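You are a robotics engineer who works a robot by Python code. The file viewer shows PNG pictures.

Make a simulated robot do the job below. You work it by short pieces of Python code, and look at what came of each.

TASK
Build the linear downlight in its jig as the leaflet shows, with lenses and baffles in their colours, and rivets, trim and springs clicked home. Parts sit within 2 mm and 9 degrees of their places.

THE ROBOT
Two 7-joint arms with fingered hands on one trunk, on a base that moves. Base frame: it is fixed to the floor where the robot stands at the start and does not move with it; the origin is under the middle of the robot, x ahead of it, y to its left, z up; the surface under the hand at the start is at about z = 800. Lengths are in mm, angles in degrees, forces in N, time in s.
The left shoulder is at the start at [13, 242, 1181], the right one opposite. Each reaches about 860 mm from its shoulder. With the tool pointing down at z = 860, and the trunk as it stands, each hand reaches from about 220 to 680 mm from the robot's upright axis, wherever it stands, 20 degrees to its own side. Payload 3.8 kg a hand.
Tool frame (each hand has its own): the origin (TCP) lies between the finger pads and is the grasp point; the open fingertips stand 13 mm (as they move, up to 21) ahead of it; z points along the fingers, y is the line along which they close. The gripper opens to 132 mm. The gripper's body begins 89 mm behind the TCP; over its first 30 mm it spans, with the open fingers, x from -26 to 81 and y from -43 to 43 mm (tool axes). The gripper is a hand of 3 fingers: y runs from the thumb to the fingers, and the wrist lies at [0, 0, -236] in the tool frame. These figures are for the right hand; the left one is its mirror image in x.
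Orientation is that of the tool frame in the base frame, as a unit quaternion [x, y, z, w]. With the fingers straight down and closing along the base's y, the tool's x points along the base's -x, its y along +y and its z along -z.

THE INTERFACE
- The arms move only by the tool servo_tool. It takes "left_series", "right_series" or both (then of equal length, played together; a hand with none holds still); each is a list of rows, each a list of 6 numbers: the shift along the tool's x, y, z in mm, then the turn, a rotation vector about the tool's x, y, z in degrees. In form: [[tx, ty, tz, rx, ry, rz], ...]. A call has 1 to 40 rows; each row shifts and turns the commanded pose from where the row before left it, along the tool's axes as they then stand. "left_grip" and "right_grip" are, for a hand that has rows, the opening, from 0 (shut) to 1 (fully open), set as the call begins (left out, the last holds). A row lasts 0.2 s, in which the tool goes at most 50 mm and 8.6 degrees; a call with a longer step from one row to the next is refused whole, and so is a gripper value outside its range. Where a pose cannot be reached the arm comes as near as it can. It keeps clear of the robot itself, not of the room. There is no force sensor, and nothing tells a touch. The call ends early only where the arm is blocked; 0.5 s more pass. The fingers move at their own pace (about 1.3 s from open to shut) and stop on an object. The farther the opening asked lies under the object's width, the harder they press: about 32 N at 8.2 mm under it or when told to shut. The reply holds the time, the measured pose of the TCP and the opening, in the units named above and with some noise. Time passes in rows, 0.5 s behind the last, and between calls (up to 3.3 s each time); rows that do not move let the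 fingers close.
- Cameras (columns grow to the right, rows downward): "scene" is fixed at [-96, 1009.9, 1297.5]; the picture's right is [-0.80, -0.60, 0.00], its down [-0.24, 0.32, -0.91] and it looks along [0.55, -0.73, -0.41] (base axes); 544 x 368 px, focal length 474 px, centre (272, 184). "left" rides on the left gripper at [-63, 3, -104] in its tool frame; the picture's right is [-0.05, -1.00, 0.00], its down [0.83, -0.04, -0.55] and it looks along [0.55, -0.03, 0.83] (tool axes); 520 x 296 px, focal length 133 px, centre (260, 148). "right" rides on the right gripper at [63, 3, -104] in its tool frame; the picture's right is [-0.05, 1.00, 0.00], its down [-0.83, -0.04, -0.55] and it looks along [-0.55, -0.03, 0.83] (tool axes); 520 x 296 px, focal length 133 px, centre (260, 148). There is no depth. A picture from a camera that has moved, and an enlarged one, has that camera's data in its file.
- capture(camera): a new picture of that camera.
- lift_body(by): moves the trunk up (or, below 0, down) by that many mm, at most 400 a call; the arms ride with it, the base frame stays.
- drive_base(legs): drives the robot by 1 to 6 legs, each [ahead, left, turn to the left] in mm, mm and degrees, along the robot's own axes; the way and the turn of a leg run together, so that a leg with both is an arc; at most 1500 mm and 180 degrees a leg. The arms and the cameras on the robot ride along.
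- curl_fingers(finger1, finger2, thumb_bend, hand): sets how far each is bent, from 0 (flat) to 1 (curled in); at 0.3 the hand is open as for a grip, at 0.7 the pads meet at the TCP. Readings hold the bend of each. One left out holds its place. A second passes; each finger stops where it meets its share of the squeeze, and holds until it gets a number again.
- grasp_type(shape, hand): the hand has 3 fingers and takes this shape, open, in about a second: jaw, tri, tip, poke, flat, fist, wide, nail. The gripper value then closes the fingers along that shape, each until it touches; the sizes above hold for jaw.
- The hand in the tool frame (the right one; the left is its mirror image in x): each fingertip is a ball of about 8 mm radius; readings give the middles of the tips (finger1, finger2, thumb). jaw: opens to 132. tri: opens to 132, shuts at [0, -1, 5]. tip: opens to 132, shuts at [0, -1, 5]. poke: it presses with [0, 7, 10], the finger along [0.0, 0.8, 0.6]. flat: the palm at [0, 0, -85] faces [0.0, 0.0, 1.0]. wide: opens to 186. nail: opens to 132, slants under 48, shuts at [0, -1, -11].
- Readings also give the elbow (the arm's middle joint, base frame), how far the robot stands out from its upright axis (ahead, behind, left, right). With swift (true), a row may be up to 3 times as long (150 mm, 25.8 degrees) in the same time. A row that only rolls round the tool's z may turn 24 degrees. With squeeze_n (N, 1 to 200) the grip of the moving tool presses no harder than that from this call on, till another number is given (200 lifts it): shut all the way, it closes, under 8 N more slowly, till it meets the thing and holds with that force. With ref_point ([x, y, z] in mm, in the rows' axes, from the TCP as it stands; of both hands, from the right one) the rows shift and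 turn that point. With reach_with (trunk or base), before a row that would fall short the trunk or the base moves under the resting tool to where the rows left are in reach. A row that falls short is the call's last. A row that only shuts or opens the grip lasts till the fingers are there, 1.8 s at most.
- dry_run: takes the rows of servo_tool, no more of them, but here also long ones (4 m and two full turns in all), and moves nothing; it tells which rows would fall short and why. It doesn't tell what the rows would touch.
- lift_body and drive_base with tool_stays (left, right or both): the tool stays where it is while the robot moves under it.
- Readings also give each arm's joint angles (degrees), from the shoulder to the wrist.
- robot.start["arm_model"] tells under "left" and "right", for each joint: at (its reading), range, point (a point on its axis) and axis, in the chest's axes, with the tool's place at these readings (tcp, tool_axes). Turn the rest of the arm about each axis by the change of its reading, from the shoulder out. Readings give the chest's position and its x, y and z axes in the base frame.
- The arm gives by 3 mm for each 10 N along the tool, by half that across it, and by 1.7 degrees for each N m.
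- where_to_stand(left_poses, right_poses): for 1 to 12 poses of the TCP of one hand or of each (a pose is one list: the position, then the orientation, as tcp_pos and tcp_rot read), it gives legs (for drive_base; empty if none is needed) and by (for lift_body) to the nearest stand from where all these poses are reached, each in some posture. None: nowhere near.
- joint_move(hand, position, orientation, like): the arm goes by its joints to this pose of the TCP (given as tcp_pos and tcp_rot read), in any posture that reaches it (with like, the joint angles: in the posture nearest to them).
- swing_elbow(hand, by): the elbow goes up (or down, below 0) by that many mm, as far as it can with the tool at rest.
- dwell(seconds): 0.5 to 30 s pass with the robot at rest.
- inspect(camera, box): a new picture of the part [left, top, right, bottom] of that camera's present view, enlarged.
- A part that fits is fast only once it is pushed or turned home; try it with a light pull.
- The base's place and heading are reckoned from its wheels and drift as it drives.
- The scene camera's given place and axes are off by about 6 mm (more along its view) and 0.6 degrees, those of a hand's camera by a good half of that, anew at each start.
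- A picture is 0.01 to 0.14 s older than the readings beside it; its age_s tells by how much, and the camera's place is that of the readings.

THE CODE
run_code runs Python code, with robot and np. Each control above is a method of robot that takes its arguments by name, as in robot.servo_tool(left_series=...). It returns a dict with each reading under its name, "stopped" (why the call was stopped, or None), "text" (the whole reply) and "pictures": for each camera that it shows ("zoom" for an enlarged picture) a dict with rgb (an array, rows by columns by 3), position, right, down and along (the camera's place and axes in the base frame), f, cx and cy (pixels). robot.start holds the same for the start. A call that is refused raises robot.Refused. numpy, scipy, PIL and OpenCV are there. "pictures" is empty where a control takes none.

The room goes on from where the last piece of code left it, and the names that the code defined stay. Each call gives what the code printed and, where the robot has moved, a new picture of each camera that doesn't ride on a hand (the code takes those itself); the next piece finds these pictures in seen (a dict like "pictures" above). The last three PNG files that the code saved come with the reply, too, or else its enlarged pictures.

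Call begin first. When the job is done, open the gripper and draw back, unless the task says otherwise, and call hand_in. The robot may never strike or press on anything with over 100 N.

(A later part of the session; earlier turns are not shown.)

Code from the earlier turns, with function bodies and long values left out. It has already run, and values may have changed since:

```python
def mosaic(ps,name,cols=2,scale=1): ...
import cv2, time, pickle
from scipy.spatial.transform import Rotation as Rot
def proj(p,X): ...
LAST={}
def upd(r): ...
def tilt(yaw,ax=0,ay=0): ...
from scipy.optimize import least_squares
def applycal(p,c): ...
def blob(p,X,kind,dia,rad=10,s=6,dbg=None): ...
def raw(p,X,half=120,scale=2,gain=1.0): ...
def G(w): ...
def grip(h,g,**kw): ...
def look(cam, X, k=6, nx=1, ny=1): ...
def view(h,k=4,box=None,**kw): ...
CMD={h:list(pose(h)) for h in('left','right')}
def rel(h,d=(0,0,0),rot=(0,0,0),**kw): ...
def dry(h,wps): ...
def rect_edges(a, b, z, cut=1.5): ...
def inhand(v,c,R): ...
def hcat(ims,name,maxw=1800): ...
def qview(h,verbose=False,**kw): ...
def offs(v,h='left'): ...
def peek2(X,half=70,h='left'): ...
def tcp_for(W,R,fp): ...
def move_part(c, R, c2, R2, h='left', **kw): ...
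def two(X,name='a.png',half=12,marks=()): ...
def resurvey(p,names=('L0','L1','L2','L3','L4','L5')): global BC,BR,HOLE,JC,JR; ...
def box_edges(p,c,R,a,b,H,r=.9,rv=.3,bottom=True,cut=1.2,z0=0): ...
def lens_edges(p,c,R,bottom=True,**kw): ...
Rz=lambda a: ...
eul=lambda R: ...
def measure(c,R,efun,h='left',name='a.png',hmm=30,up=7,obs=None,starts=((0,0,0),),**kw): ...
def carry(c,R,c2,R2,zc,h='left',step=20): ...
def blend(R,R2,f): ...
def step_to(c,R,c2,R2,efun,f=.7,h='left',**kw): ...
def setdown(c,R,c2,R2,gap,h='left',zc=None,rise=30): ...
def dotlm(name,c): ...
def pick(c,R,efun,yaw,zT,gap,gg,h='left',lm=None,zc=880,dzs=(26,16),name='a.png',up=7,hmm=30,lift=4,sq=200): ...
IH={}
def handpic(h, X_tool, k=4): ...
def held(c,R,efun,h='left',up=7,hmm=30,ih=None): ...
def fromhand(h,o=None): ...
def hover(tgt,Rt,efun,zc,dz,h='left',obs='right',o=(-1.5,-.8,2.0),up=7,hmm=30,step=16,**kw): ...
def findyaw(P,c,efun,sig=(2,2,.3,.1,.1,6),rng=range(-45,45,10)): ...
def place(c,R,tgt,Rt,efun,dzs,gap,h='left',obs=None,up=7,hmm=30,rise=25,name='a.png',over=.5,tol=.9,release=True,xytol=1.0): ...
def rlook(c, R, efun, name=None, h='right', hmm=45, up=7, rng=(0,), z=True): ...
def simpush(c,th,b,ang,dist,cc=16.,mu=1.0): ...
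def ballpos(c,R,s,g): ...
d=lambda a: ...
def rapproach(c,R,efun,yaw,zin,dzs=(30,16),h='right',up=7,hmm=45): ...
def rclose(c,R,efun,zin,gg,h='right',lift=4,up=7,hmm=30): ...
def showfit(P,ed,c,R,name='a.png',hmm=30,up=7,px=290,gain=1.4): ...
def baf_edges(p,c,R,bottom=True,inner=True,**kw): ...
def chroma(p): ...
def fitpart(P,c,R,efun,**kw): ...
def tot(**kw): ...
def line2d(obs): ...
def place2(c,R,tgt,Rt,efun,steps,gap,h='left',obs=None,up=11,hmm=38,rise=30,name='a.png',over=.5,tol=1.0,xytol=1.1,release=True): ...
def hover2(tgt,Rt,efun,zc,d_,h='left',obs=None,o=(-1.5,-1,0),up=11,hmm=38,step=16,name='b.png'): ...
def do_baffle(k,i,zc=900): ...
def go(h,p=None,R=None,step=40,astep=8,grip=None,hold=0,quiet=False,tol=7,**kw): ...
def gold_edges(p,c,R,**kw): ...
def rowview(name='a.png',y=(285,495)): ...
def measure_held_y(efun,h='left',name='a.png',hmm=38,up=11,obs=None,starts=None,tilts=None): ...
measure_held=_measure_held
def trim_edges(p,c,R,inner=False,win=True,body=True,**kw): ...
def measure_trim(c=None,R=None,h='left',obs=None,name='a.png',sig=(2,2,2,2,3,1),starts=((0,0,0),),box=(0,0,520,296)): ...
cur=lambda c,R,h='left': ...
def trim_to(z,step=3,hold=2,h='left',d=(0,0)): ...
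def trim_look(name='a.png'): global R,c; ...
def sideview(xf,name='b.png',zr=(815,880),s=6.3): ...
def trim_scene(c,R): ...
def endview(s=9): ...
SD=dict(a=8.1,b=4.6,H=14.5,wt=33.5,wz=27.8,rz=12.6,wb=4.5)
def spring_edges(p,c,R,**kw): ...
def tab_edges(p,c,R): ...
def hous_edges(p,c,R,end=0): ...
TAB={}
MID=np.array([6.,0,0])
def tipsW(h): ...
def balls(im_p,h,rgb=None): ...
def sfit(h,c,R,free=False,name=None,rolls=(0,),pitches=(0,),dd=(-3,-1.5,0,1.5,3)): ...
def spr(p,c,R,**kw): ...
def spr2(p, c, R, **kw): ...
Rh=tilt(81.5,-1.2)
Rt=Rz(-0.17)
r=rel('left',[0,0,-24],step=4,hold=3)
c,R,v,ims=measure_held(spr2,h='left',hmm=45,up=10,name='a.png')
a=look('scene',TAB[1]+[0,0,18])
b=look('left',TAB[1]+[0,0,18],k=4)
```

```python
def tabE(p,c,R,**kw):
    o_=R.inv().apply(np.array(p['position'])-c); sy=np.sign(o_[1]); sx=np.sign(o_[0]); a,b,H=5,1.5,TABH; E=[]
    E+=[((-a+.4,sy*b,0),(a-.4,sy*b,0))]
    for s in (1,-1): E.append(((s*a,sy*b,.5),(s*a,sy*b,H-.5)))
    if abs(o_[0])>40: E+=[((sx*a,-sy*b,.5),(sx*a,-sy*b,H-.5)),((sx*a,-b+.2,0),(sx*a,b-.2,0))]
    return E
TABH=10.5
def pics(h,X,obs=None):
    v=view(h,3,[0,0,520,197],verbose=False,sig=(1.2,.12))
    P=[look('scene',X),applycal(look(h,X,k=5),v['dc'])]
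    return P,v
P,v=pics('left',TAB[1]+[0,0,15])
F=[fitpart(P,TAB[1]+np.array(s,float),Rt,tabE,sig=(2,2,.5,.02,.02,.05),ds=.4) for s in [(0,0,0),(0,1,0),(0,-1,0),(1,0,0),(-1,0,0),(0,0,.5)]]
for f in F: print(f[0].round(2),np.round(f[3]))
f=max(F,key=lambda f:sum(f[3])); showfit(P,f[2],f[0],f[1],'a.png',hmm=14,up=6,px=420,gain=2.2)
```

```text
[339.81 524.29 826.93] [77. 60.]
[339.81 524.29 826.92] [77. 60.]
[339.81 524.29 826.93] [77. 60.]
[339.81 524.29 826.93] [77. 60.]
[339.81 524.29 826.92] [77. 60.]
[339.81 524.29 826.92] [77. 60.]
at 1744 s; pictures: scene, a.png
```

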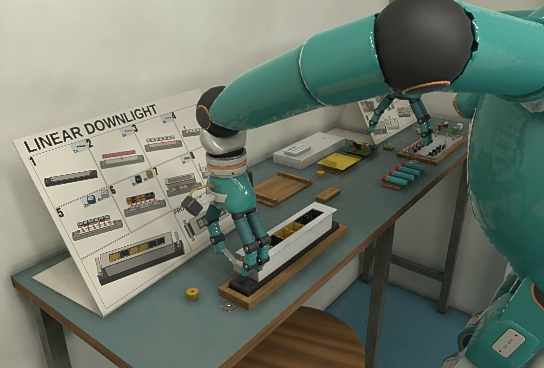

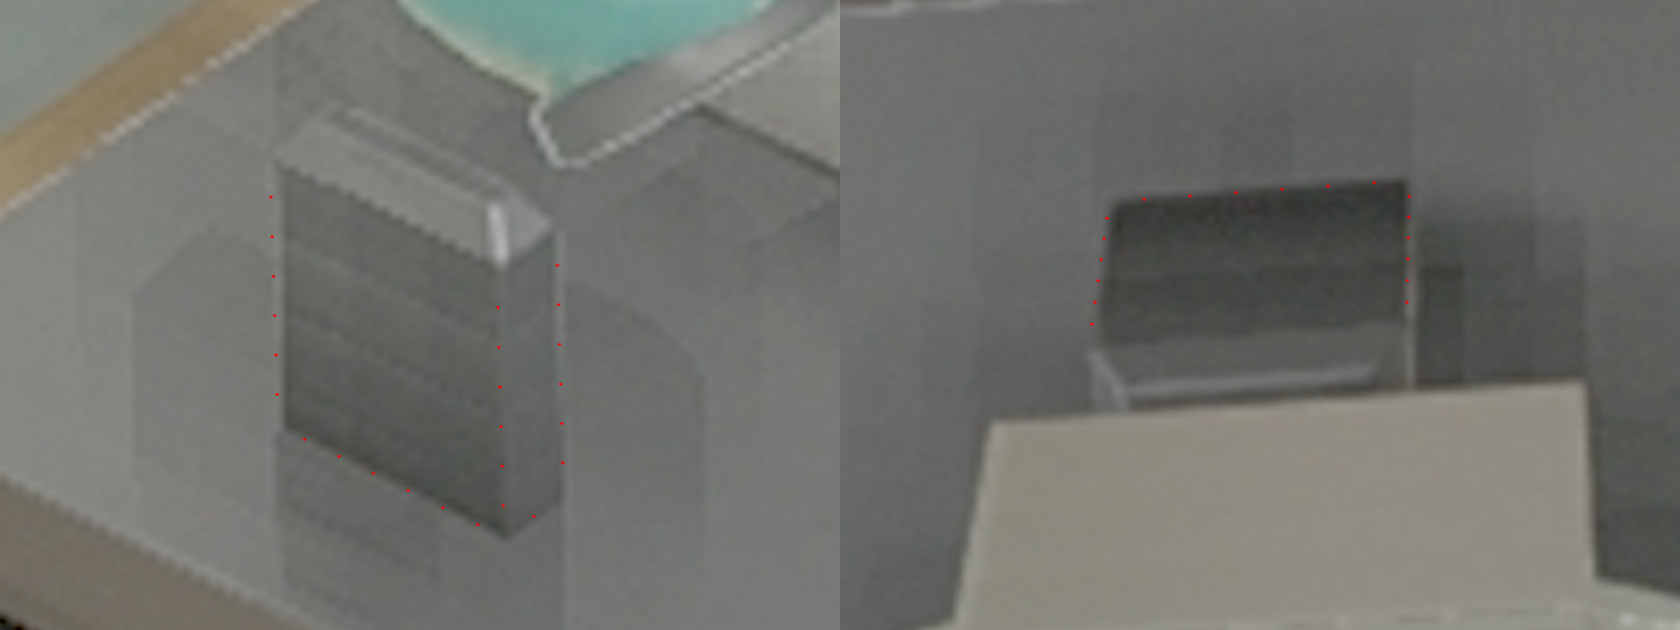

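```python
TAB[1]=f[0].copy()
def both(h,side,name='a.png',ft=True,tab=None,scene=True):
    t0=TAB[side] if tab is None else tab
    v=view(h,3,[0,0,520,197],verbose=False,sig=(1.2,.12)); T,Rh=v['tcpm']; c=T+Rh.apply(IH[h][0]); R=Rh*IH[h][1]
    X=(c+[0,0,12]+t0)/2+[0,0,3]
    P=([look('scene',X)] if scene else [])+[applycal(look(h,X,k=4),v['dc'])]
    c,R,ed,sc=max((fitpart(P,c+np.array(s,float),R,spr2,ds=.8) for s in ((0,0,0),(0,0,1.2),(0,0,-1.2),(1,0,0),(-1,0,0),(0,1,0),(0,-1,0))),key=lambda f:sum(f[3]))
    IH[h]=inhand(v,c,R); t=t0
    if ft:
        ft_=fitpart(P,t0,Rt,tabE,sig=(1,1,.3,.02,.02,.05),ds=.4,wins=((.8,.5),(.5,.4))); t=ft_[0]; ed={i:ed[i]+[(R.inv().apply(t+Rt.apply(a)-c),R.inv().apply(t+Rt.apply(b)-c)) for a,b in ft_[2][i]] for i in ed}
    print('spring',c.round(2),eul(R).round(1),'sc',np.round(sc),'| tab',t.round(2),'| d',(c-t).round(2),'| in hand',IH[h][0].round(2),'off',offs(v,h)[:3].round(1),LAST[h+'_fingertips'])
    ims=showfit(P,ed,c,R,name,hmm=34,up=5,px=420,gain=1.8)
    return c,R,t,ims
c,R,t,ims=both('left',1,None)
Rm=Rot.concatenate([R,Rot.from_euler('xyz',[-.4,1.2,-1.3],degrees=True)]).mean()
move_part(c,Rm,TAB[1]+[0,0,17],Rt,step=3,astep=1,hold=3)
c,R,t,ims=both('left',1)
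```

```text
Traceback (most recent call last):
  File "code218", line 4, in both
    v=view(h,3,[0,0,520,197],verbose=False,sig=(1.2,.12)); T,Rh=v['tcpm']; c=T+Rh.apply(IH[h][0]); R=Rh*IH[h][1]
  File "code27", line 21, in view
    return refine(C(big(h,k,box or [0,0,520,222])),**kw)
  File "code60", line 9, in refine
    q=_refine(p,**kw); h=p.get('cam')
  File "code44", line 4, in refine
    for n,(X,k,d) in F.items():
                     ^^^^^^^
AttributeError: 'list' object has no attribute 'items'
at 1745 s; pictures: scene, 7587_zoom.png, 7588_zoom.png, 7589_zoom.png
```

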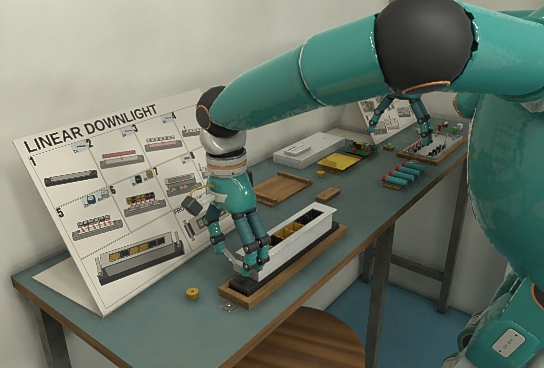

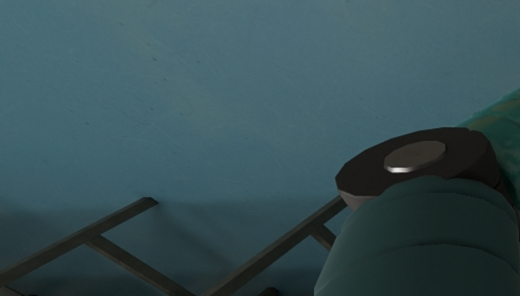

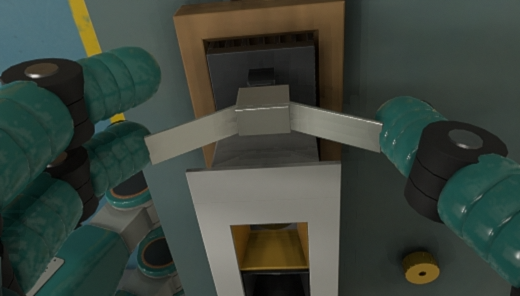

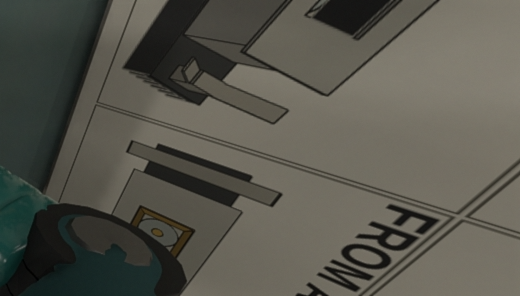

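```python
VS={k:x for k,x in list(globals().items()) if isinstance(x,dict) and 'rgb' in x and 'position' in x and ('dc' in x or x.get('cam')=='scene')}
init={'nut0':((511.01,9.96,813.2),4.2),'nut1':((410.94,259.33,813.2),4.2),'nut2':((426.13,375.5,813.1),4.2),'nut3':((402,578,813.),4.4),'yh':((482.32,-45.8,817.0),4.6)}
use=[k for k in VS if VS[k].get('cam')!='scene' and (VS[k].get('nlm') or 0)>=2]
F={}
for n,(X0,d) in init.items():
    X0=np.array(X0,float)
    for it in range(2):
        ob=[(k,blob(VS[k],X0,'hole',d,10 if it==0 else 7)) for k in use]; ob=[(k,b) for k,b in ob if b is not None and np.linalg.norm(b[1]-X0)<6]
        s=least_squares(lambda X:np.concatenate([(proj(VS[k],X)[0]-b[0])/(VS[k]['f']/533) for k,b in ob]+[[(X[2]-init[n][0][2])/.5]]),X0,loss='soft_l1'); X0=s.x
    print(n,X0.round(2),[(k,(blob(VS[k],X0,'hole',d,7)[1]-X0)[:2].round(2).tolist()) for k,_ in ob])
    F[n]=[X0,'hole',d]
FBAK={k:[x[0].copy(),x[1],x[2]] for k,x in F.items()}
```

```text
nut0 [511.    10.18 813.47] [('V2', [0.01, -0.14]), ('V3', [-0.0, 0.0]), ('v1', [0.06, -0.05]), ('V8', [-0.12, -0.05]), ('V12', [0.02, 0.0]), ('V13', [-0.06, -0.28]), ('V14', [-0.04, -0.04]), ('V15', [0.03, 0.02])]
nut1 [410.39 259.39 813.59] [('V2', [-0.04, 0.06]), ('vr', [0.02, 0.01]), ('V1', [-0.06, -0.7]), ('V8', [0.07, -0.12]), ('V9', [0.06, -0.14]), ('V13', [0.03, 0.0]), ('V14', [0.06, -0.09]), ('VR1', [-0.08, -0.01]), ('VR2', [-0.0, -0.01])]
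nut2 [425.29 375.26 813.62] [('v', [-0.05, 0.08]), ('vr', [0.0, 0.11]), ('v1', [-0.0, 0.0]), ('V1', [0.0, -0.51]), ('V8', [0.01, -0.11]), ('V9', [0.12, -0.07]), ('V13', [0.01, 0.05]), ('V14', [-0.05, 0.06]), ('VR1', [0.02, 0.12]), ('VR2', [0.04, 0.15])]
nut3 [402.23 576.93 813.55] [('v', [-0.01, 0.02]), ('V1', [-0.13, -0.19]), ('V9', [0.06, 0.01]), ('VR1', [0.06, 0.58]), ('VR2', [0.04, 0.53])]
yh [482.45 -45.75 817.15] [('V2', [0.05, -0.18]), ('V8', [-0.05, -0.21]), ('V9', [0.06, 0.09]), ('V12', [0.06, -0.06]), ('V13', [0.04, 0.01]), ('V14', [0.02, -0.04]), ('V15', [-0.03, 0.05])]
at 1745 s; pictures: none, as the robot has not moved
```

```python
print(TAB, IH['left'][0])
c,R,t,ims=both('left',1,None)
Rm=Rot.concatenate([R,Rot.from_euler('xyz',[-.4,1.2,-1.3],degrees=True)]).mean()
move_part(c,Rm,TAB[1]+[0,0,17],Rt,step=3,astep=1,hold=3)
c,R,t,ims=both('left',1)
```

```text
{1: array([339.81, 524.29, 826.93]), -1: array([339.86, 252.44, 826.84])} [ 5.59 -0.05 28.62]
spring [341.82 526.38 853.46] [-0.5  0.9 -1. ] sc [168. 241.] | tab [339.9  524.17 826.79] | d [ 1.92  2.21 26.67] | in hand [ 5.6  -0.09 28.59] off [ 0.3 -1.8 -0.9] [[-11.8, 36.1, 4.9], [11.2, 40.1, 5.7], [0.2, -40.2, 4.0]]
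spring [340.72 524.04 843.94] [ 0.1 -0.6  0.2] sc [179. 230.] | tab [339.94 524.09 826.74] | d [ 0.78 -0.05 17.2 ] | in hand [ 5.6  -0.11 28.67] off [ 1.1 -2.  -0.8] [[-11.8, 36.1, 4.9], [11.2, 40.1, 5.7], [0.2, -40.2, 4.0]]
at 1747 s; pictures: scene, a.png
```

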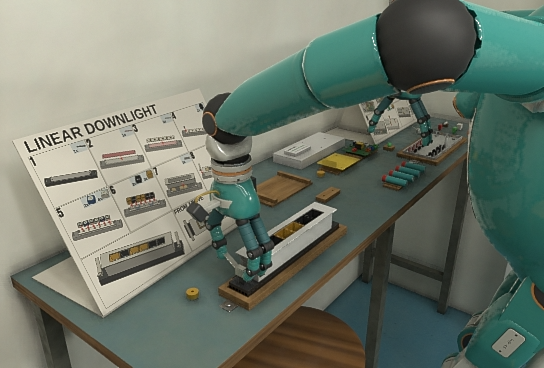

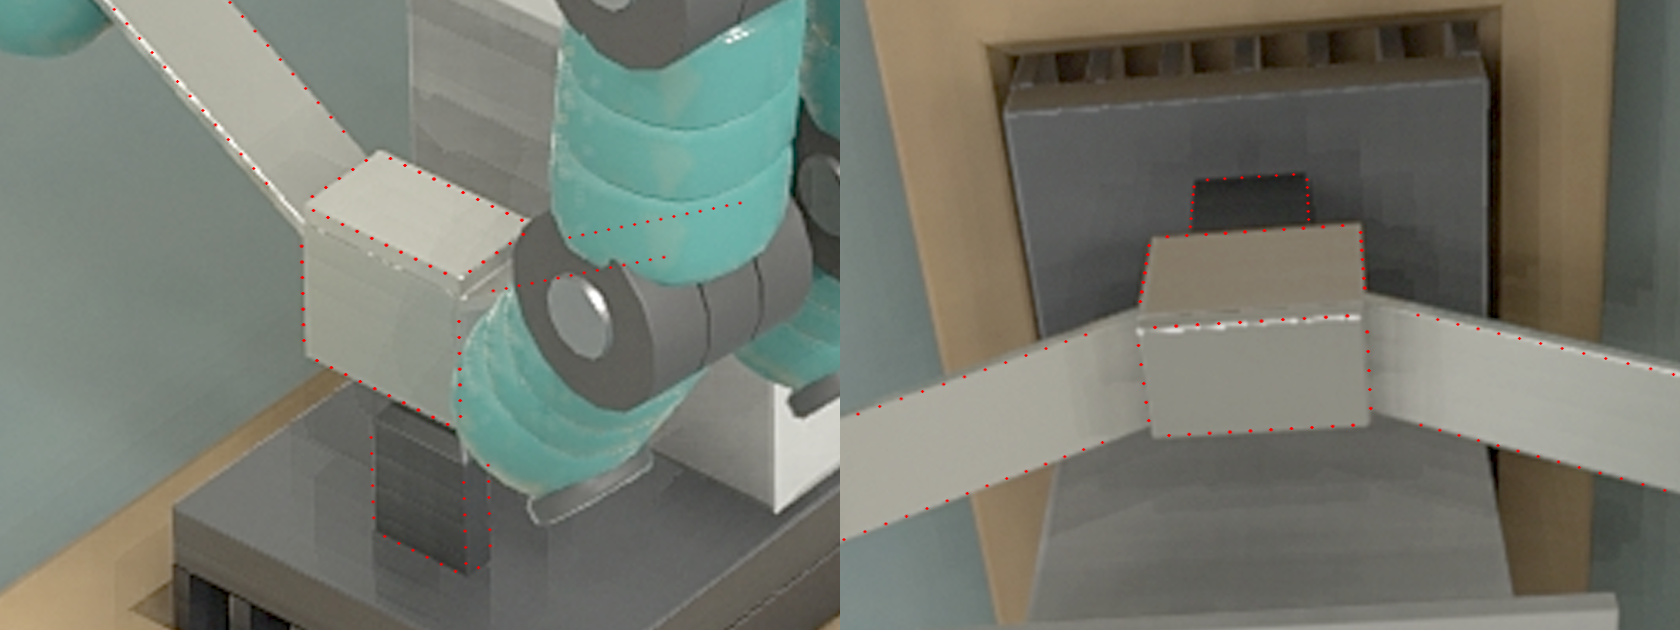

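```python
TAB[1]=np.array([339.9,524.15,826.8])
rel('left',[-.5,0,-3],step=1.5,hold=2); c,R,t,i1=both('left',1,None)
d=c-t
rel('left',[-np.clip(d[0]*.6,-1,1),-np.clip(d[1]*.6,-1,1),0],step=1,hold=1); rel('left',[0,0,9-d[2]],step=1,hold=2)
c,R,t,i2=both('left',1,'a.png',ft=False)
```

```text
spring [340.29 524.32 841.8 ] [-1.4 -1.5  1.3] sc [177. 225.] | tab [339.92 524.03 826.69] | d [ 0.37  0.29 15.11] | in hand [ 5.85 -0.2  28.42] off [ 1.1 -1.4 -0.2] [[-11.8, 36.1, 4.9], [11.2, 40.1, 5.7], [0.2, -40.2, 4.0]]
spring [339.63 523.95 834.34] [-0.2 -1.7  1.3] sc [171. 208.] | tab [339.9  524.15 826.8 ] | d [-0.27 -0.2   7.54] | in hand [ 5.23 -0.21 28.4 ] off [ 0.6 -2.2 -1.6] [[-11.8, 36.1, 4.9], [11.2, 40.1, 5.7], [0.2, -40.2, 4.0]]
at 1752 s; pictures: scene, a.png
```

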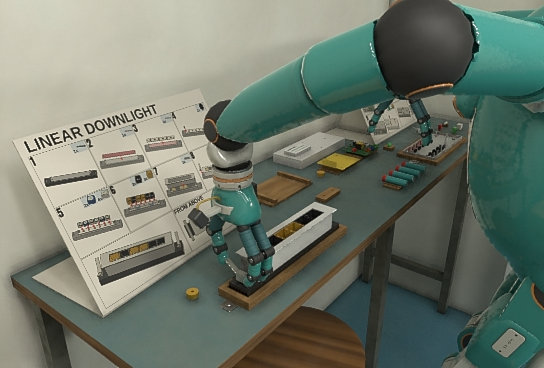

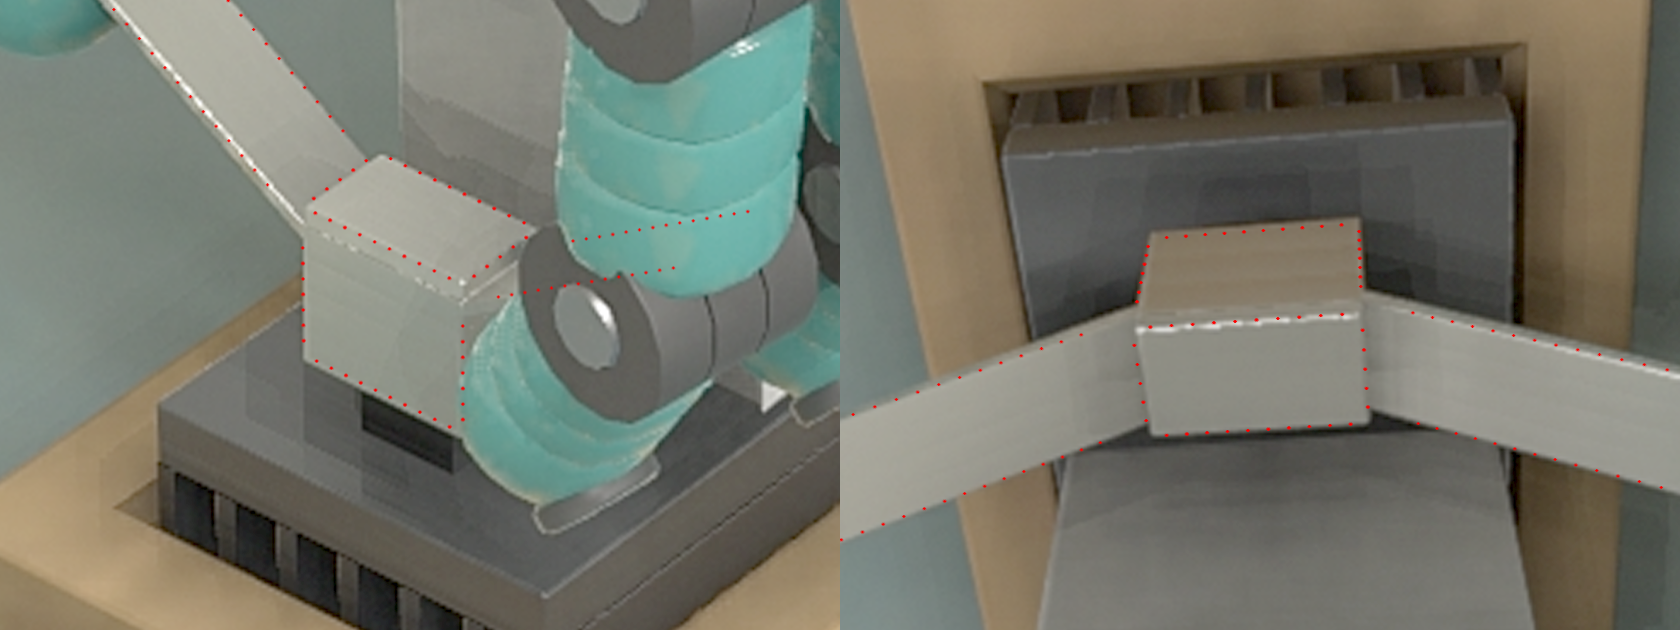

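```python
rel('left',[0,0,-4.5],step=1,hold=2); c,R,t,i1=both('left',1,None,ft=False)
rel('left',[0,0,-max(min((c-t)[2],3.5),1)],step=1,hold=3); c,R,t,i2=both('left',1,None,ft=False)
mosaic(i1+i2,'a.png',cols=2,scale=.8)
```

```text
spring [339.68 524.33 829.89] [ 1.4 -1.1  0.5] sc [163. 210.] | tab [339.9  524.15 826.8 ] | d [-0.22  0.18  3.09] | in hand [ 4.94 -0.2  28.65] off [ 0.6 -2.2 -1.3] [[-11.8, 36.1, 4.9], [11.2, 40.1, 5.7], [0.2, -40.2, 4.0]]
spring [339.39 524.71 827.32] [3.3 0.9 0.1] sc [172. 219.] | tab [339.9  524.15 826.8 ] | d [-0.51  0.56  0.52] | in hand [ 4.34  0.65 27.59] off [ 1.1 -2.5 -1.8] [[-11.8, 36.1, 4.9], [12.3, 40.0, 5.6], [0.2, -40.2, 4.0]]
at 1756 s; pictures: scene, a.png
```

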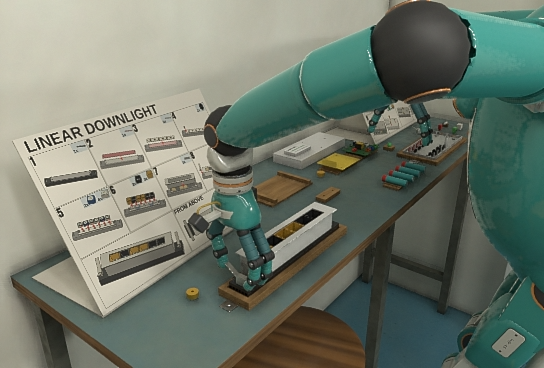

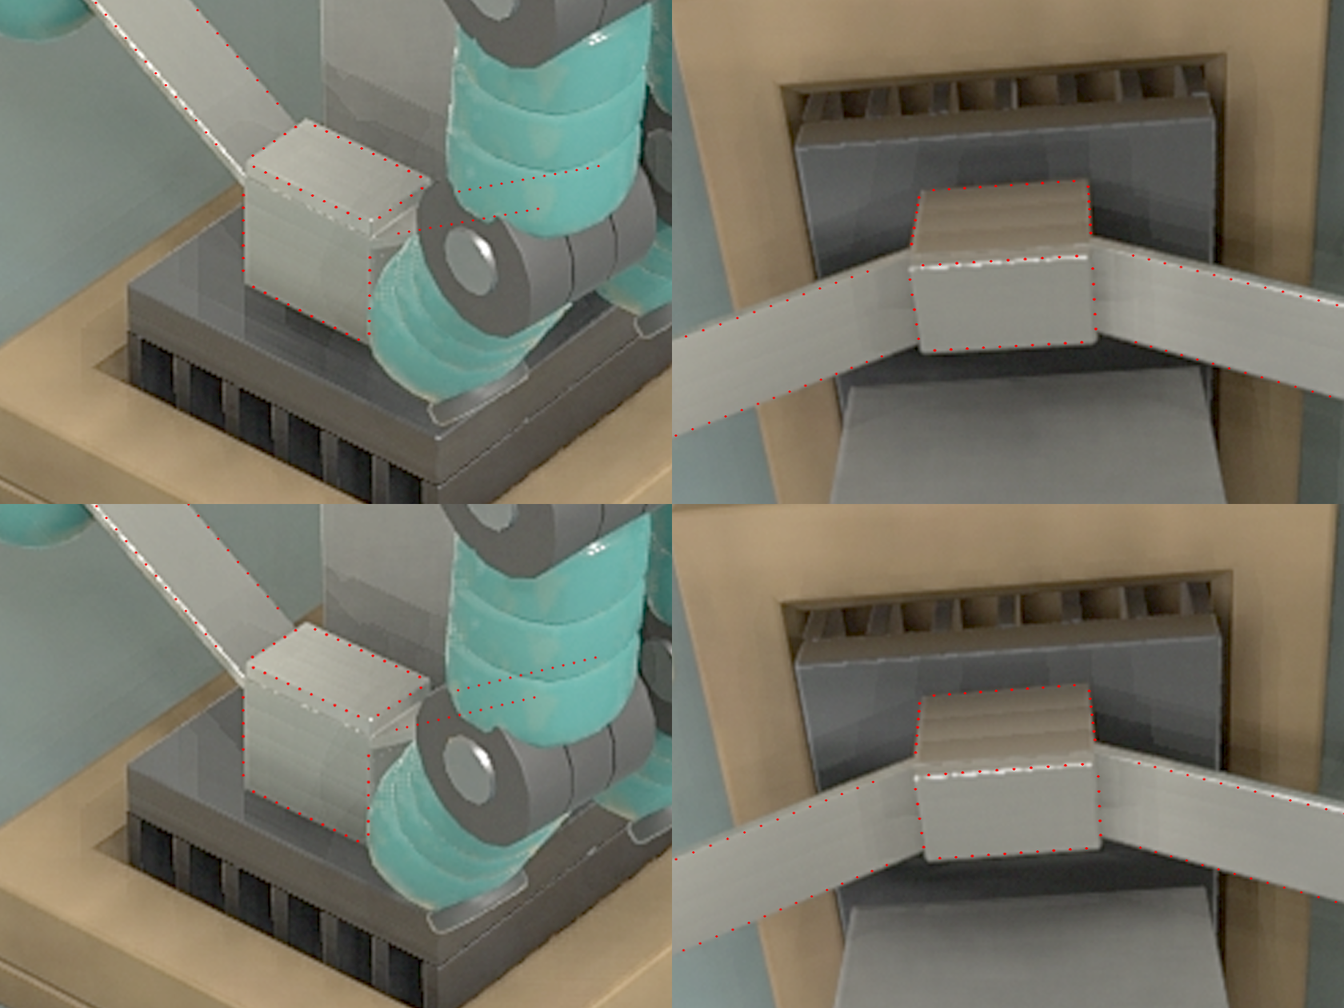

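```python
grip('left',G(76)); rel('left',hold=4); rel('left',[0,0,30],step=4,hold=2)
c,R,v,ims=measure(c,R,spr,h='left',hmm=45,up=14,name='a.png',starts=((0,0,0),(0,0,1),(0,0,-1),(.8,0,0),(0,-.8,0)),ds=.7); print((c-TAB[1]).round(2))
print(LAST['left_joint angles'],LAST['left_elbow'])
```

```text
part [339.54 523.84 826.93] [-1.06  0.11 -0.98] sc [284. 244.] in hand [ 4.7   0.31 57.93] [ 0.86 -0.11 -6.5 ] off [ 1.49 -2.36 -1.86 -0.24 -0.23 -0.  ] 2
[-0.36 -0.31  0.13]
[37.0, 103.8, -50.5, 101.0, -78.1, 65.6, 2.0] [74.9, 553.0, 1241.4]
at 1761 s; pictures: scene, a.png
```

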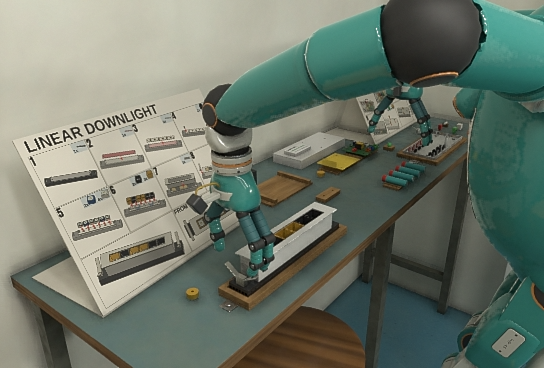

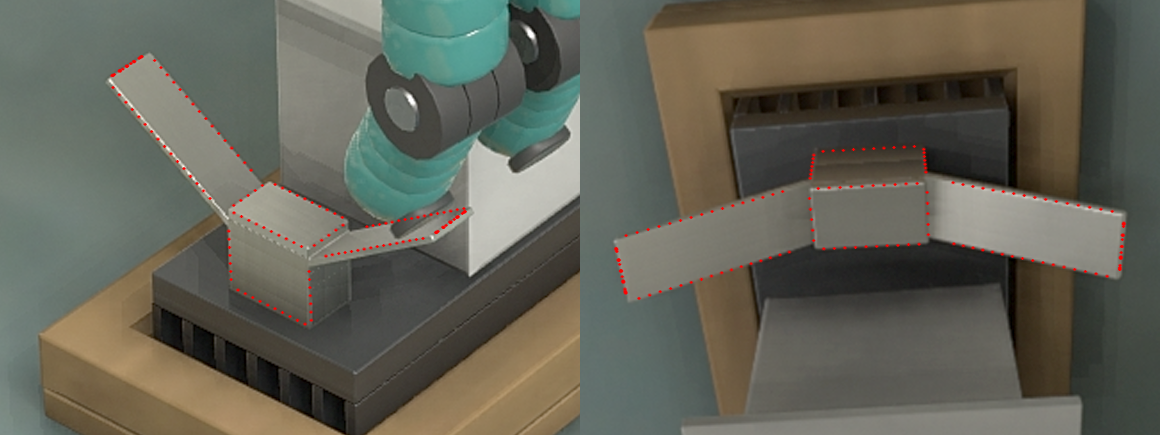

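```python
S1=(c.copy(),R)
rel('left',[0,0,30],step=8); grip('left',1.0); rel('left',hold=4)
print(LAST['left_fingertips'])
Rp=Rot.from_rotvec([-6,0,0],degrees=True)*tilt(90,17,0); fp2=np.array(LAST['left_fingertips'][1])
top=np.array([339.7,524.3,841.3])
W=top+[0,0,8]
print(dry('left',[(tcp_for(W+[0,3,50],Rp,fp2),Rp),(tcp_for(W+[0,0,-14],Rp,fp2),Rp)]), tcp_for(W+[0,3,50],Rp,fp2), CMD['left'][0])
go('left',tcp_for(W+[0,3,50],Rp,fp2),Rp,step=12,astep=3,hold=2)
go('left',tcp_for(W+[0,1,14],Rp,fp2),Rp,step=6,hold=3)
v=qview('left'); o=offs(v,'left'); print(o, [ (v['tcpm'][0]+v['tcpm'][1].apply(t_)).round(1) for t_ in LAST['left_fingertips']])
hcat(peek2(top+[0,0,15],half=130),'a.png')
```

```text
go: off by [ 1.83 -1.69 -2.89] [-0.24 -0.26 -0.06]
go: off by [ 1.83 -1.79 -3.19] [-0.24 -0.26 -0.06]
[[-12.0, 74.4, 4.9], [11.5, 74.0, 4.8], [0.0, -74.7, 3.6]]
every row is in reach [409.06 541.48 924.18] [339.97 531.99 916.59]
[ 0.35 -2.5  -1.34 -0.22 -0.07  0.05] [array([339.7, 546. , 859.2]), array([340.1, 522.6, 861.9]), array([481.9, 539. , 905.2])]
at 1769 s; pictures: scene, a.png
```

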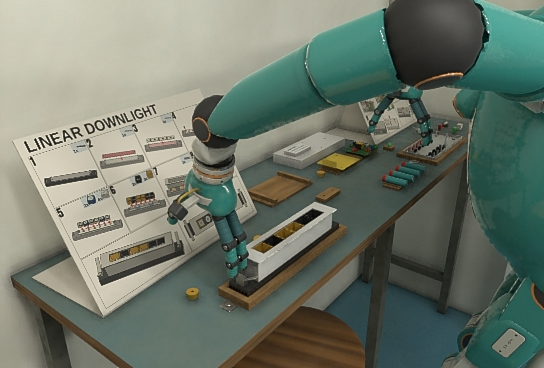

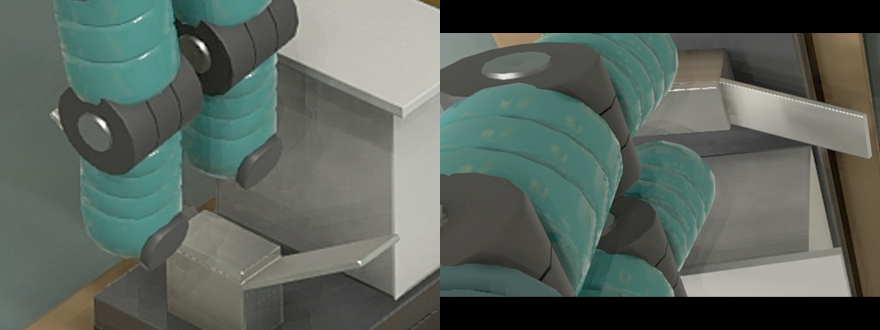

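```python
def press2(h,top,Rp,fp,o,depths=(4.5,9.5),name='a.png',scene=True):
    W=np.array(top,float)+[0,0,7.7]; E=[]
    for dz in (8,3.5):
        go(h,tcp_for(W+[0,0,dz],Rp,fp)-o,Rp,step=4,hold=3,quiet=True); v=qview(h); E.append(offs(v,h)); o=np.mean(E,0)[:3]
        print('ball',(v['tcpm'][0]+v['tcpm'][1].apply(fp)).round(1))
    snap=lambda:raw(look('scene',top),top,130,1.7,1.6)
    ims=[snap()]
    for d in depths:
        go(h,tcp_for(W-[0,0,d],Rp,fp)-o,Rp,step=1.5,hold=4,quiet=True,tol=14); v=qview(h)
        print('press',d,(offs(v,h)-np.mean(E,0)).round(1),'ball',(v['tcpm'][0]+v['tcpm'][1].apply(LAST[h+'_fingertips'][1])).round(1),LAST[h+'_fingertips'][1]); ims.append(snap())
    go(h,tcp_for(W+[0,0,12],Rp,fp)-o,Rp,step=3,hold=2,quiet=True,tol=14); ims.append(snap())
    hcat(ims,name); return o
o=press2('left',top,Rp,fp2,o[:3])
```

```text
ball [340.4 525.  856.8]
ball [339.8 523.7 852.8]
press 4.5 [ 1.3 -0.1  4.2 -0.   0.8  0.1] ball [339.8 523.6 849.8] [11.7, 74.9, 4.5]
press 9.5 [ 0.9 -0.2  8.2 -0.1  1.5  0. ] ball [340.5 523.1 849.7] [12.2, 73.5, 4.9]
at 1779 s; pictures: scene, a.png
```

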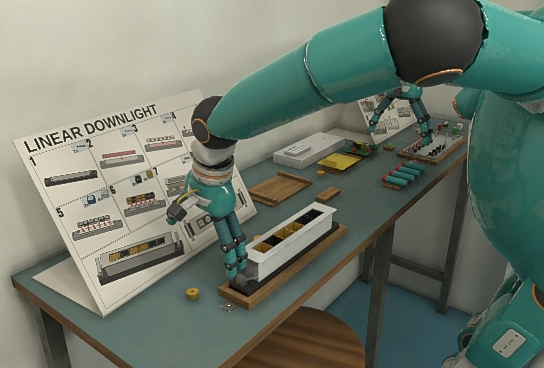

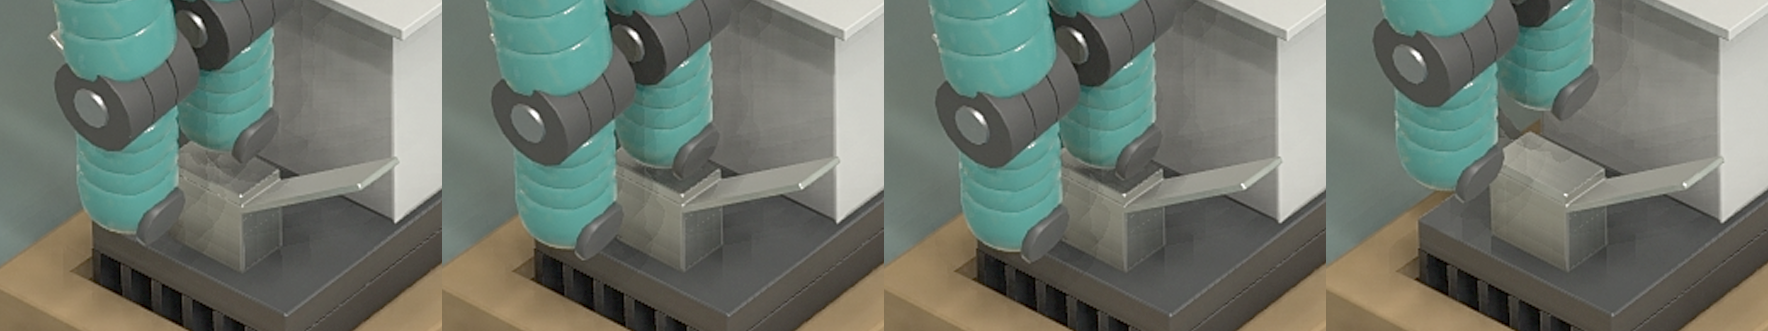

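```python
rel('left',[0,3,45],step=6)
Rg=tilt(81.7-.3,-1.2,0); o=np.array([1.0,-2.3,-1.5])
go('left',tcp_for(S1[0]+[0,0,75],Rg,MID)-o,Rg,step=12,astep=3,grip=G(76),hold=5)
go('left',tcp_for(S1[0]+[0,0,45],Rg,MID)-o,Rg,step=6,hold=3)
c,R,v,ims=measure(*S1,spr,h='left',hmm=45,up=14,name='b.png',starts=((0,0,0),(0,0,1),(0,0,-1),(.8,0,0),(0,-.8,0)),ds=.7); print((c-TAB[1]).round(2)); S1=(c.copy(),R)
o=offs(v,'left')[:3]
go('left',tcp_for(S1[0]+[0,0,29.3],Rg,MID)-o,Rg,step=3,hold=3)
c,R,i1=sfit('left',S1[0]-o,Rz(-.3),dd=(-2,0,2),name='a.png')
```

```text
go: off by [-0.14 -2.88 -2.03] [-0.02 -0.14  0.16]
part [339.78 524.16 826.98] [-0.69  0.29 -1.27] sc [171. 274.] in hand [ 5.41 -1.8  44.4 ] [ 0.7   0.78 -7.15] off [ 0.12 -2.39 -2.04 -0.07 -0.2   0.16] 1
[-0.12  0.01  0.18]
seen [339.82 526.45 827.76] [-0.   0.  -1.2] sc [250.] in hand [ 6.07 -0.81 30.55] balls in spring frame [[-42.5, 23.2, 25.9], [-46.2, 0.0, 25.8], [47.3, 0.3, 24.4]] gap 75.4
at 1788 s; pictures: scene, b.png, a.png
```

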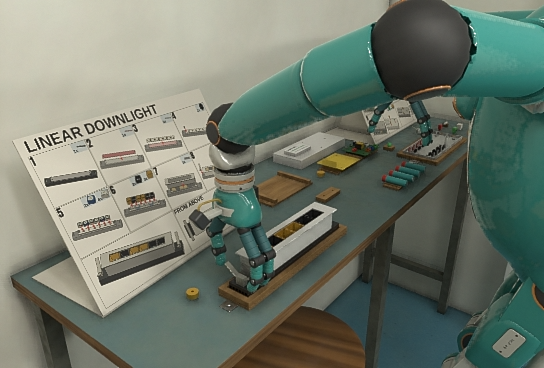

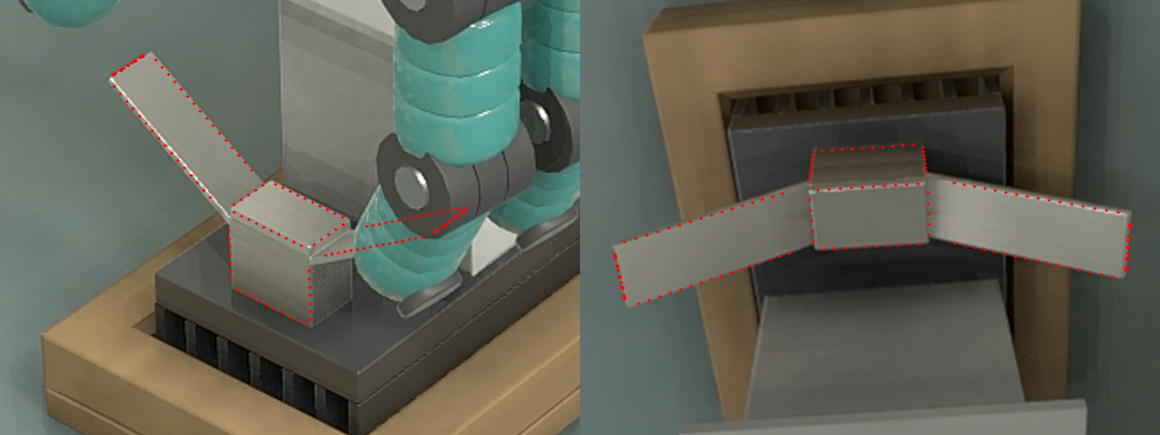

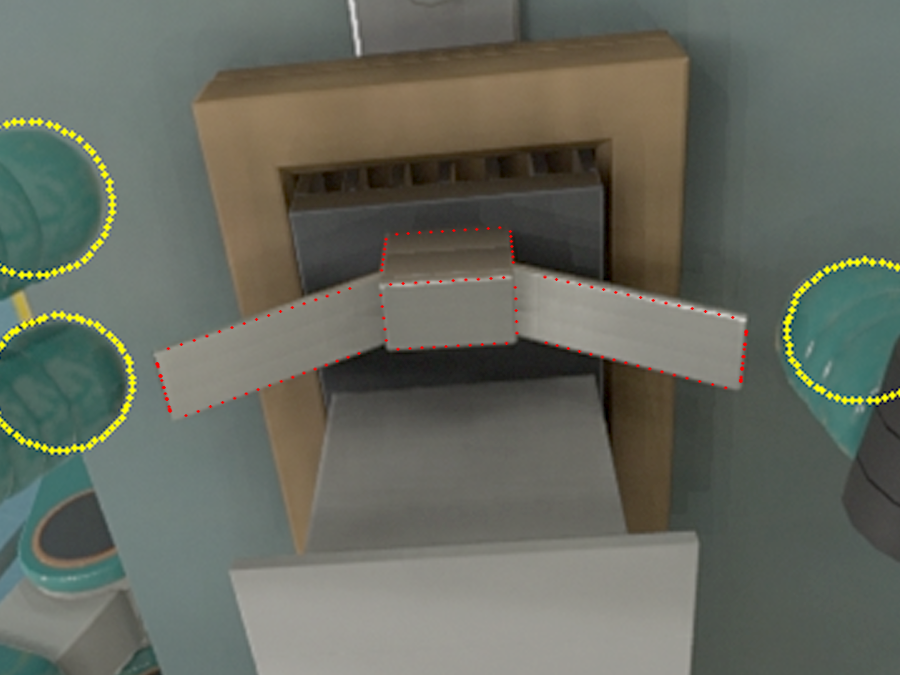

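```python
X=TAB[1]+[0,5,2]
snap=lambda:raw(look('scene',X),X,130,2.2,1.8)
grip('left',G(70)); rel('left',hold=2); grip('left',G(66)); rel('left',hold=2); grip('left',G(62)); r=rel('left',hold=4); print(r['left_fingertips'])
i0=snap(); c0,R0,t,_=both('left',1,None,ft=False)
rel('left',[0,0,3.5],step=1,hold=4); i1=snap(); c1,R1,t,im=both('left',1,'b.png',ft=False)
hcat([i0,i1],'a.png')
```

```text
[[-11.9, 35.9, 4.8], [12.7, 39.9, 5.6], [0.5, -41.0, 4.4]]
spring [339.02 524.56 827.23] [ 0.5  2.5 -2.6] sc [166. 217.] | tab [339.9  524.15 826.8 ] | d [-0.88  0.41  0.43] | in hand [ 5.83  0.57 29.83] off [ 0.5 -2.3 -1.3] [[-11.9, 35.9, 4.8], [12.7, 39.9, 5.6], [0.2, -40.5, 4.5]]
spring [339.06 524.53 827.19] [ 0.6  1.9 -2.3] sc [169. 223.] | tab [339.9  524.15 826.8 ] | d [-0.84  0.38  0.39] | in hand [ 6.21  0.16 33.39] off [ 0.2 -1.9 -1.3] [[-11.9, 35.9, 4.8], [11.5, 41.0, 5.6], [0.0, -40.7, 4.2]]
at 1796 s; pictures: scene, b.png, a.png
```

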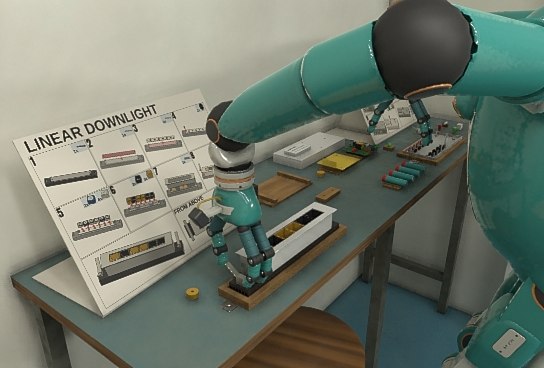

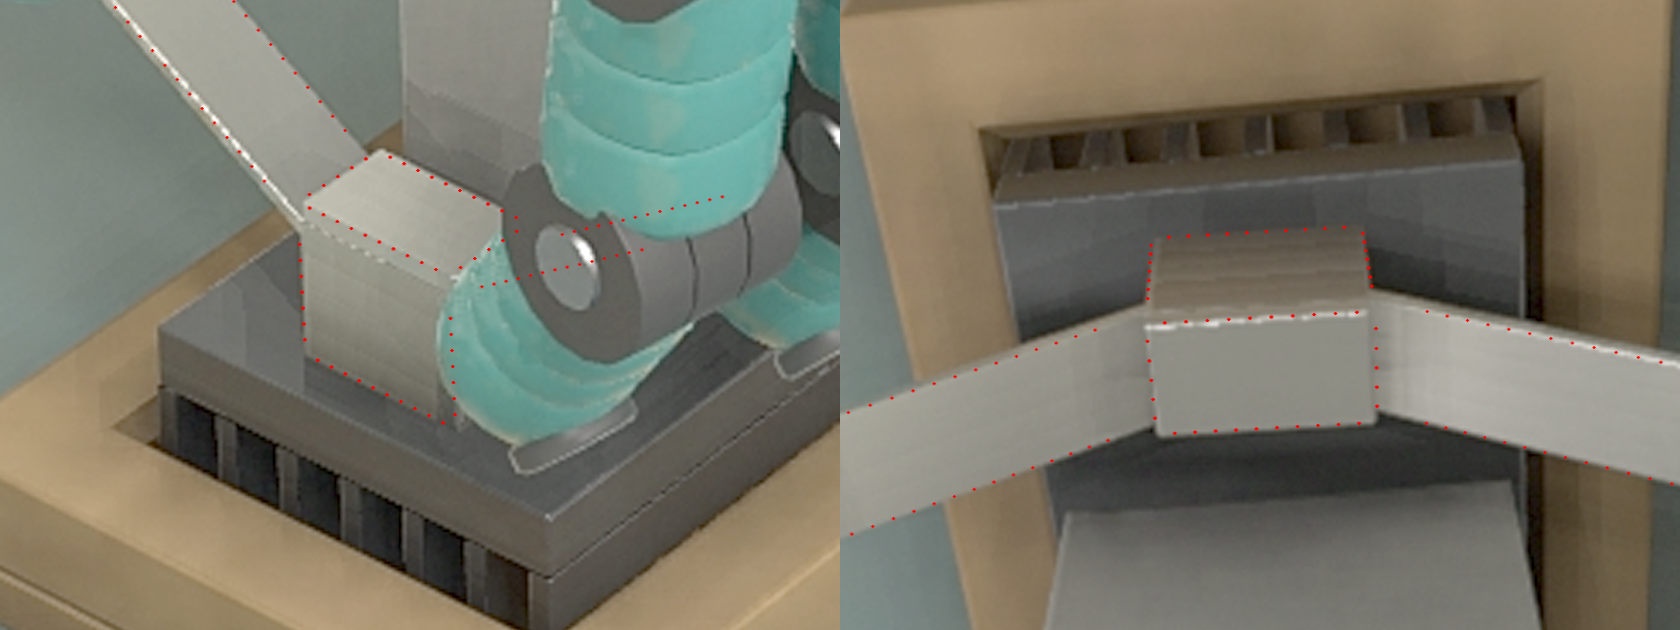

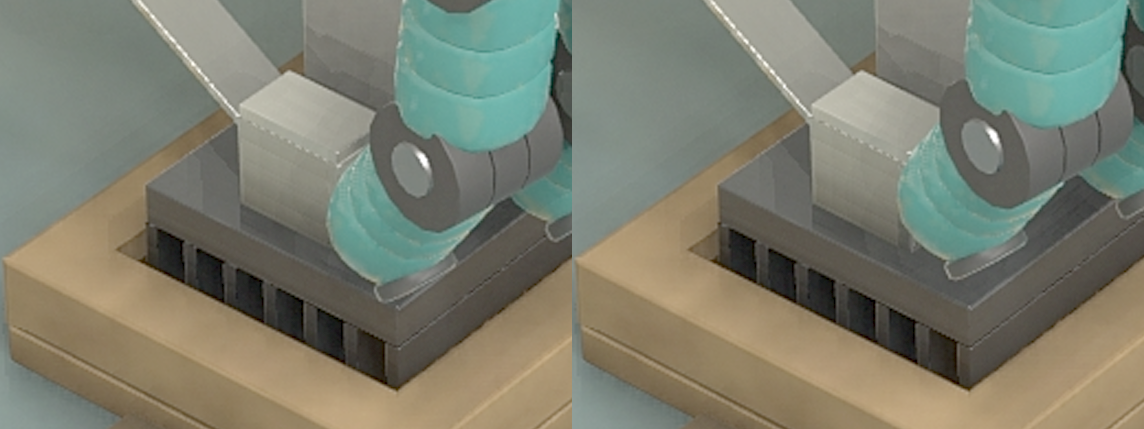

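```python
grip('left',G(76)); rel('left',hold=3); rel('left',[0,0,-3.5],step=1.5,hold=3)
c,R,i1=sfit('left',S1[0]-o,Rz(-1),dd=(-2,0,2),free=True)
rel('left',[0,0,28],step=5,hold=3)
c,R,v,ims=measure(*S1,spr,h='left',hmm=45,up=14,name='b.png',starts=((0,0,0),(0,0,1),(0,0,-1),(.8,0,0),(0,-.8,0)),ds=.7); print((c-TAB[1]).round(2))
hcat(i1,'a.png')
```

```text
seen [339.45 526.08 827.55] [-1.3  0.2 -1.2] sc [259.] in hand [ 6.49 -0.5  30.77] balls in spring frame [[-43.2, 24.4, 27.5], [-46.6, -0.0, 26.0], [47.7, -0.3, 24.6]] gap 76.7
part [339.32 523.78 827.04] [-1.18  0.1  -0.84] sc [275. 246.] in hand [ 7.54 -1.24 57.73] [ 0.93  1.31 -7.49] off [-0.34 -1.2  -1.53 -0.03 -0.16  0.25] 2
[-0.58 -0.37  0.24]
at 1802 s; pictures: scene, b.png, a.png
```

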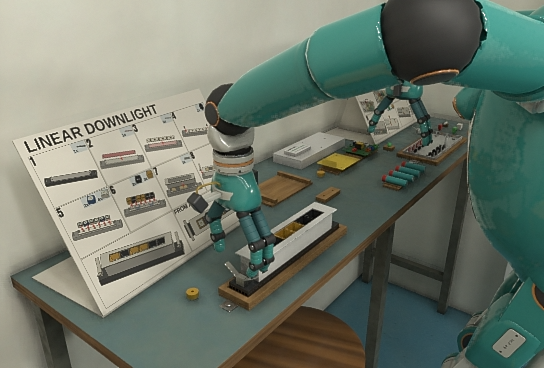

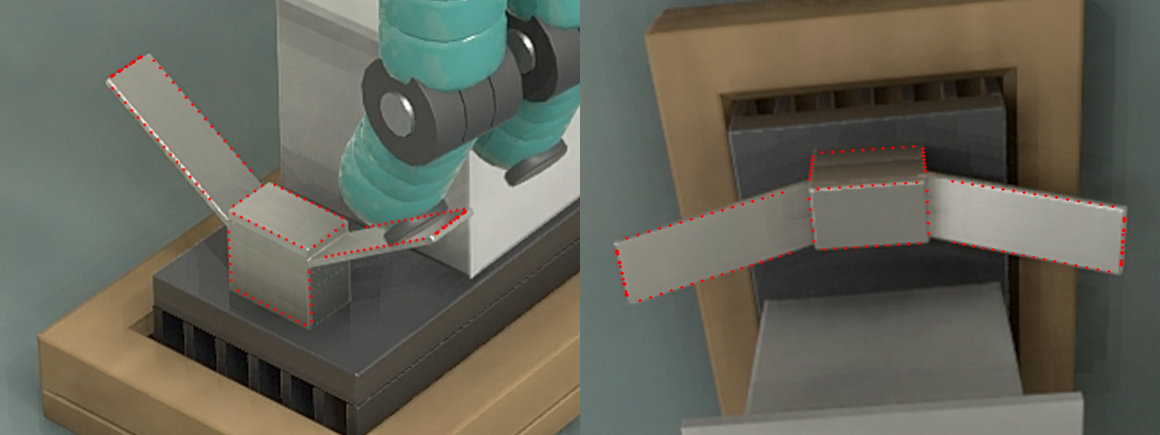

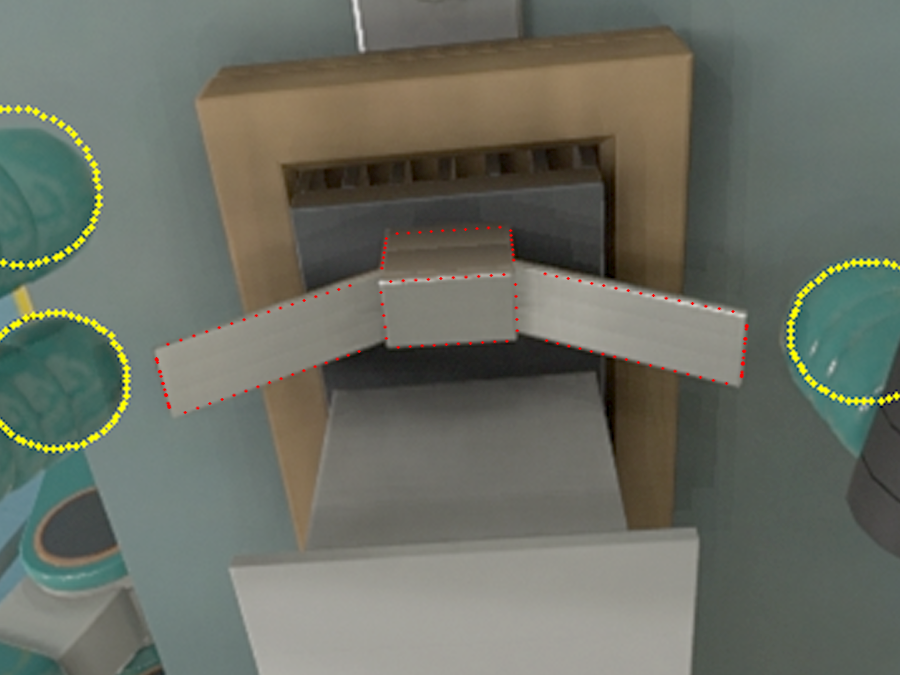

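```python
o=np.array([.3,-2.0,-1.3]); Rg=tilt(81.7-1,-1.2,0); base=np.array([339.6,524.1,826.9])
def at(dyaw=0,dz=0,step=2): 
    Rr=Rz(dyaw)*Rg; return go('left',tcp_for(base+[0,0,29.3+dz],Rr,MID)-o,Rr,step=step,astep=1,hold=3,quiet=True)
Xt=base+[22,0,20]
shot=lambda:raw(look('scene',Xt),Xt,110,2.6,1.6)
at(step=4); ims=[shot()]; c,R,_=sfit('left',base-o,Rz(-1),dd=(0,),free=True)
for s in (1,-1):
    for w in (70,66,61.5): grip('left',G(w)); rel('left',hold=2,quiet=True)
    at(4*s); ims.append(shot()); both('left',1,None,ft=False)
    grip('left',G(76)); rel('left',hold=3,quiet=True); at(0); ims.append(shot()); c,R,_=sfit('left',base-o,Rz(-1),dd=(0,),free=True)
mosaic(ims,'a.png',cols=3)
g=lambda i:cv2.cvtColor(ims[i],cv2.COLOR_RGB2GRAY)
hcat([np.dstack([g(0),g(2),g(2)]),np.dstack([g(0),g(4),g(4)]),np.dstack([g(1),g(3),g(3)])],'b.png')
```

```text
seen [339.46 525.54 828.42] [-2.6 -0.1 -0.5] sc [249.] in hand [ 6.53 -0.86 29.07] balls in spring frame [[-42.9, 25.0, 26.6], [-46.8, 0.7, 24.6], [47.4, -1.9, 22.6]] gap 76.7
spring [339.29 524.46 827.04] [ 0.6 -0.1 -0.8] sc [190. 214.] | tab [339.9  524.15 826.8 ] | d [-0.61  0.31  0.24] | in hand [ 5.39  0.01 28.39] off [ 0.4 -2.3 -2.1] [[-11.4, 36.1, 5.6], [11.6, 39.8, 5.5], [0.9, -40.4, 4.9]]
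seen [339.92 526.9  827.78] [-0.7  0.  -0.2] sc [249.] in hand [ 5.11 -1.11 29.7 ] balls in spring frame [[-43.7, 23.8, 26.5], [-47.3, 1.1, 25.0], [46.6, -2.1, 23.2]] gap 76.3
spring [339.16 524.43 827.12] [ 0.6  0.8 -1.7] sc [151. 208.] | tab [339.9  524.15 826.8 ] | d [-0.74  0.28  0.32] | in hand [ 5.48 -1.   28.59] off [-0.7 -2.1 -1.8] [[-12.2, 36.5, 4.7], [12.4, 38.1, 6.0], [0.0, -40.8, 3.9]]
seen [340.08 525.55 828.4 ] [-2.5 -0.3 -0.5] sc [253.] in hand [ 6.42 -1.46 29.07] balls in spring frame [[-42.2, 24.4, 26.4], [-46.7, 0.4, 24.9], [46.8, -1.5, 23.8]] gap 75.1
at 1828 s; pictures: scene, a.png, b.png
```

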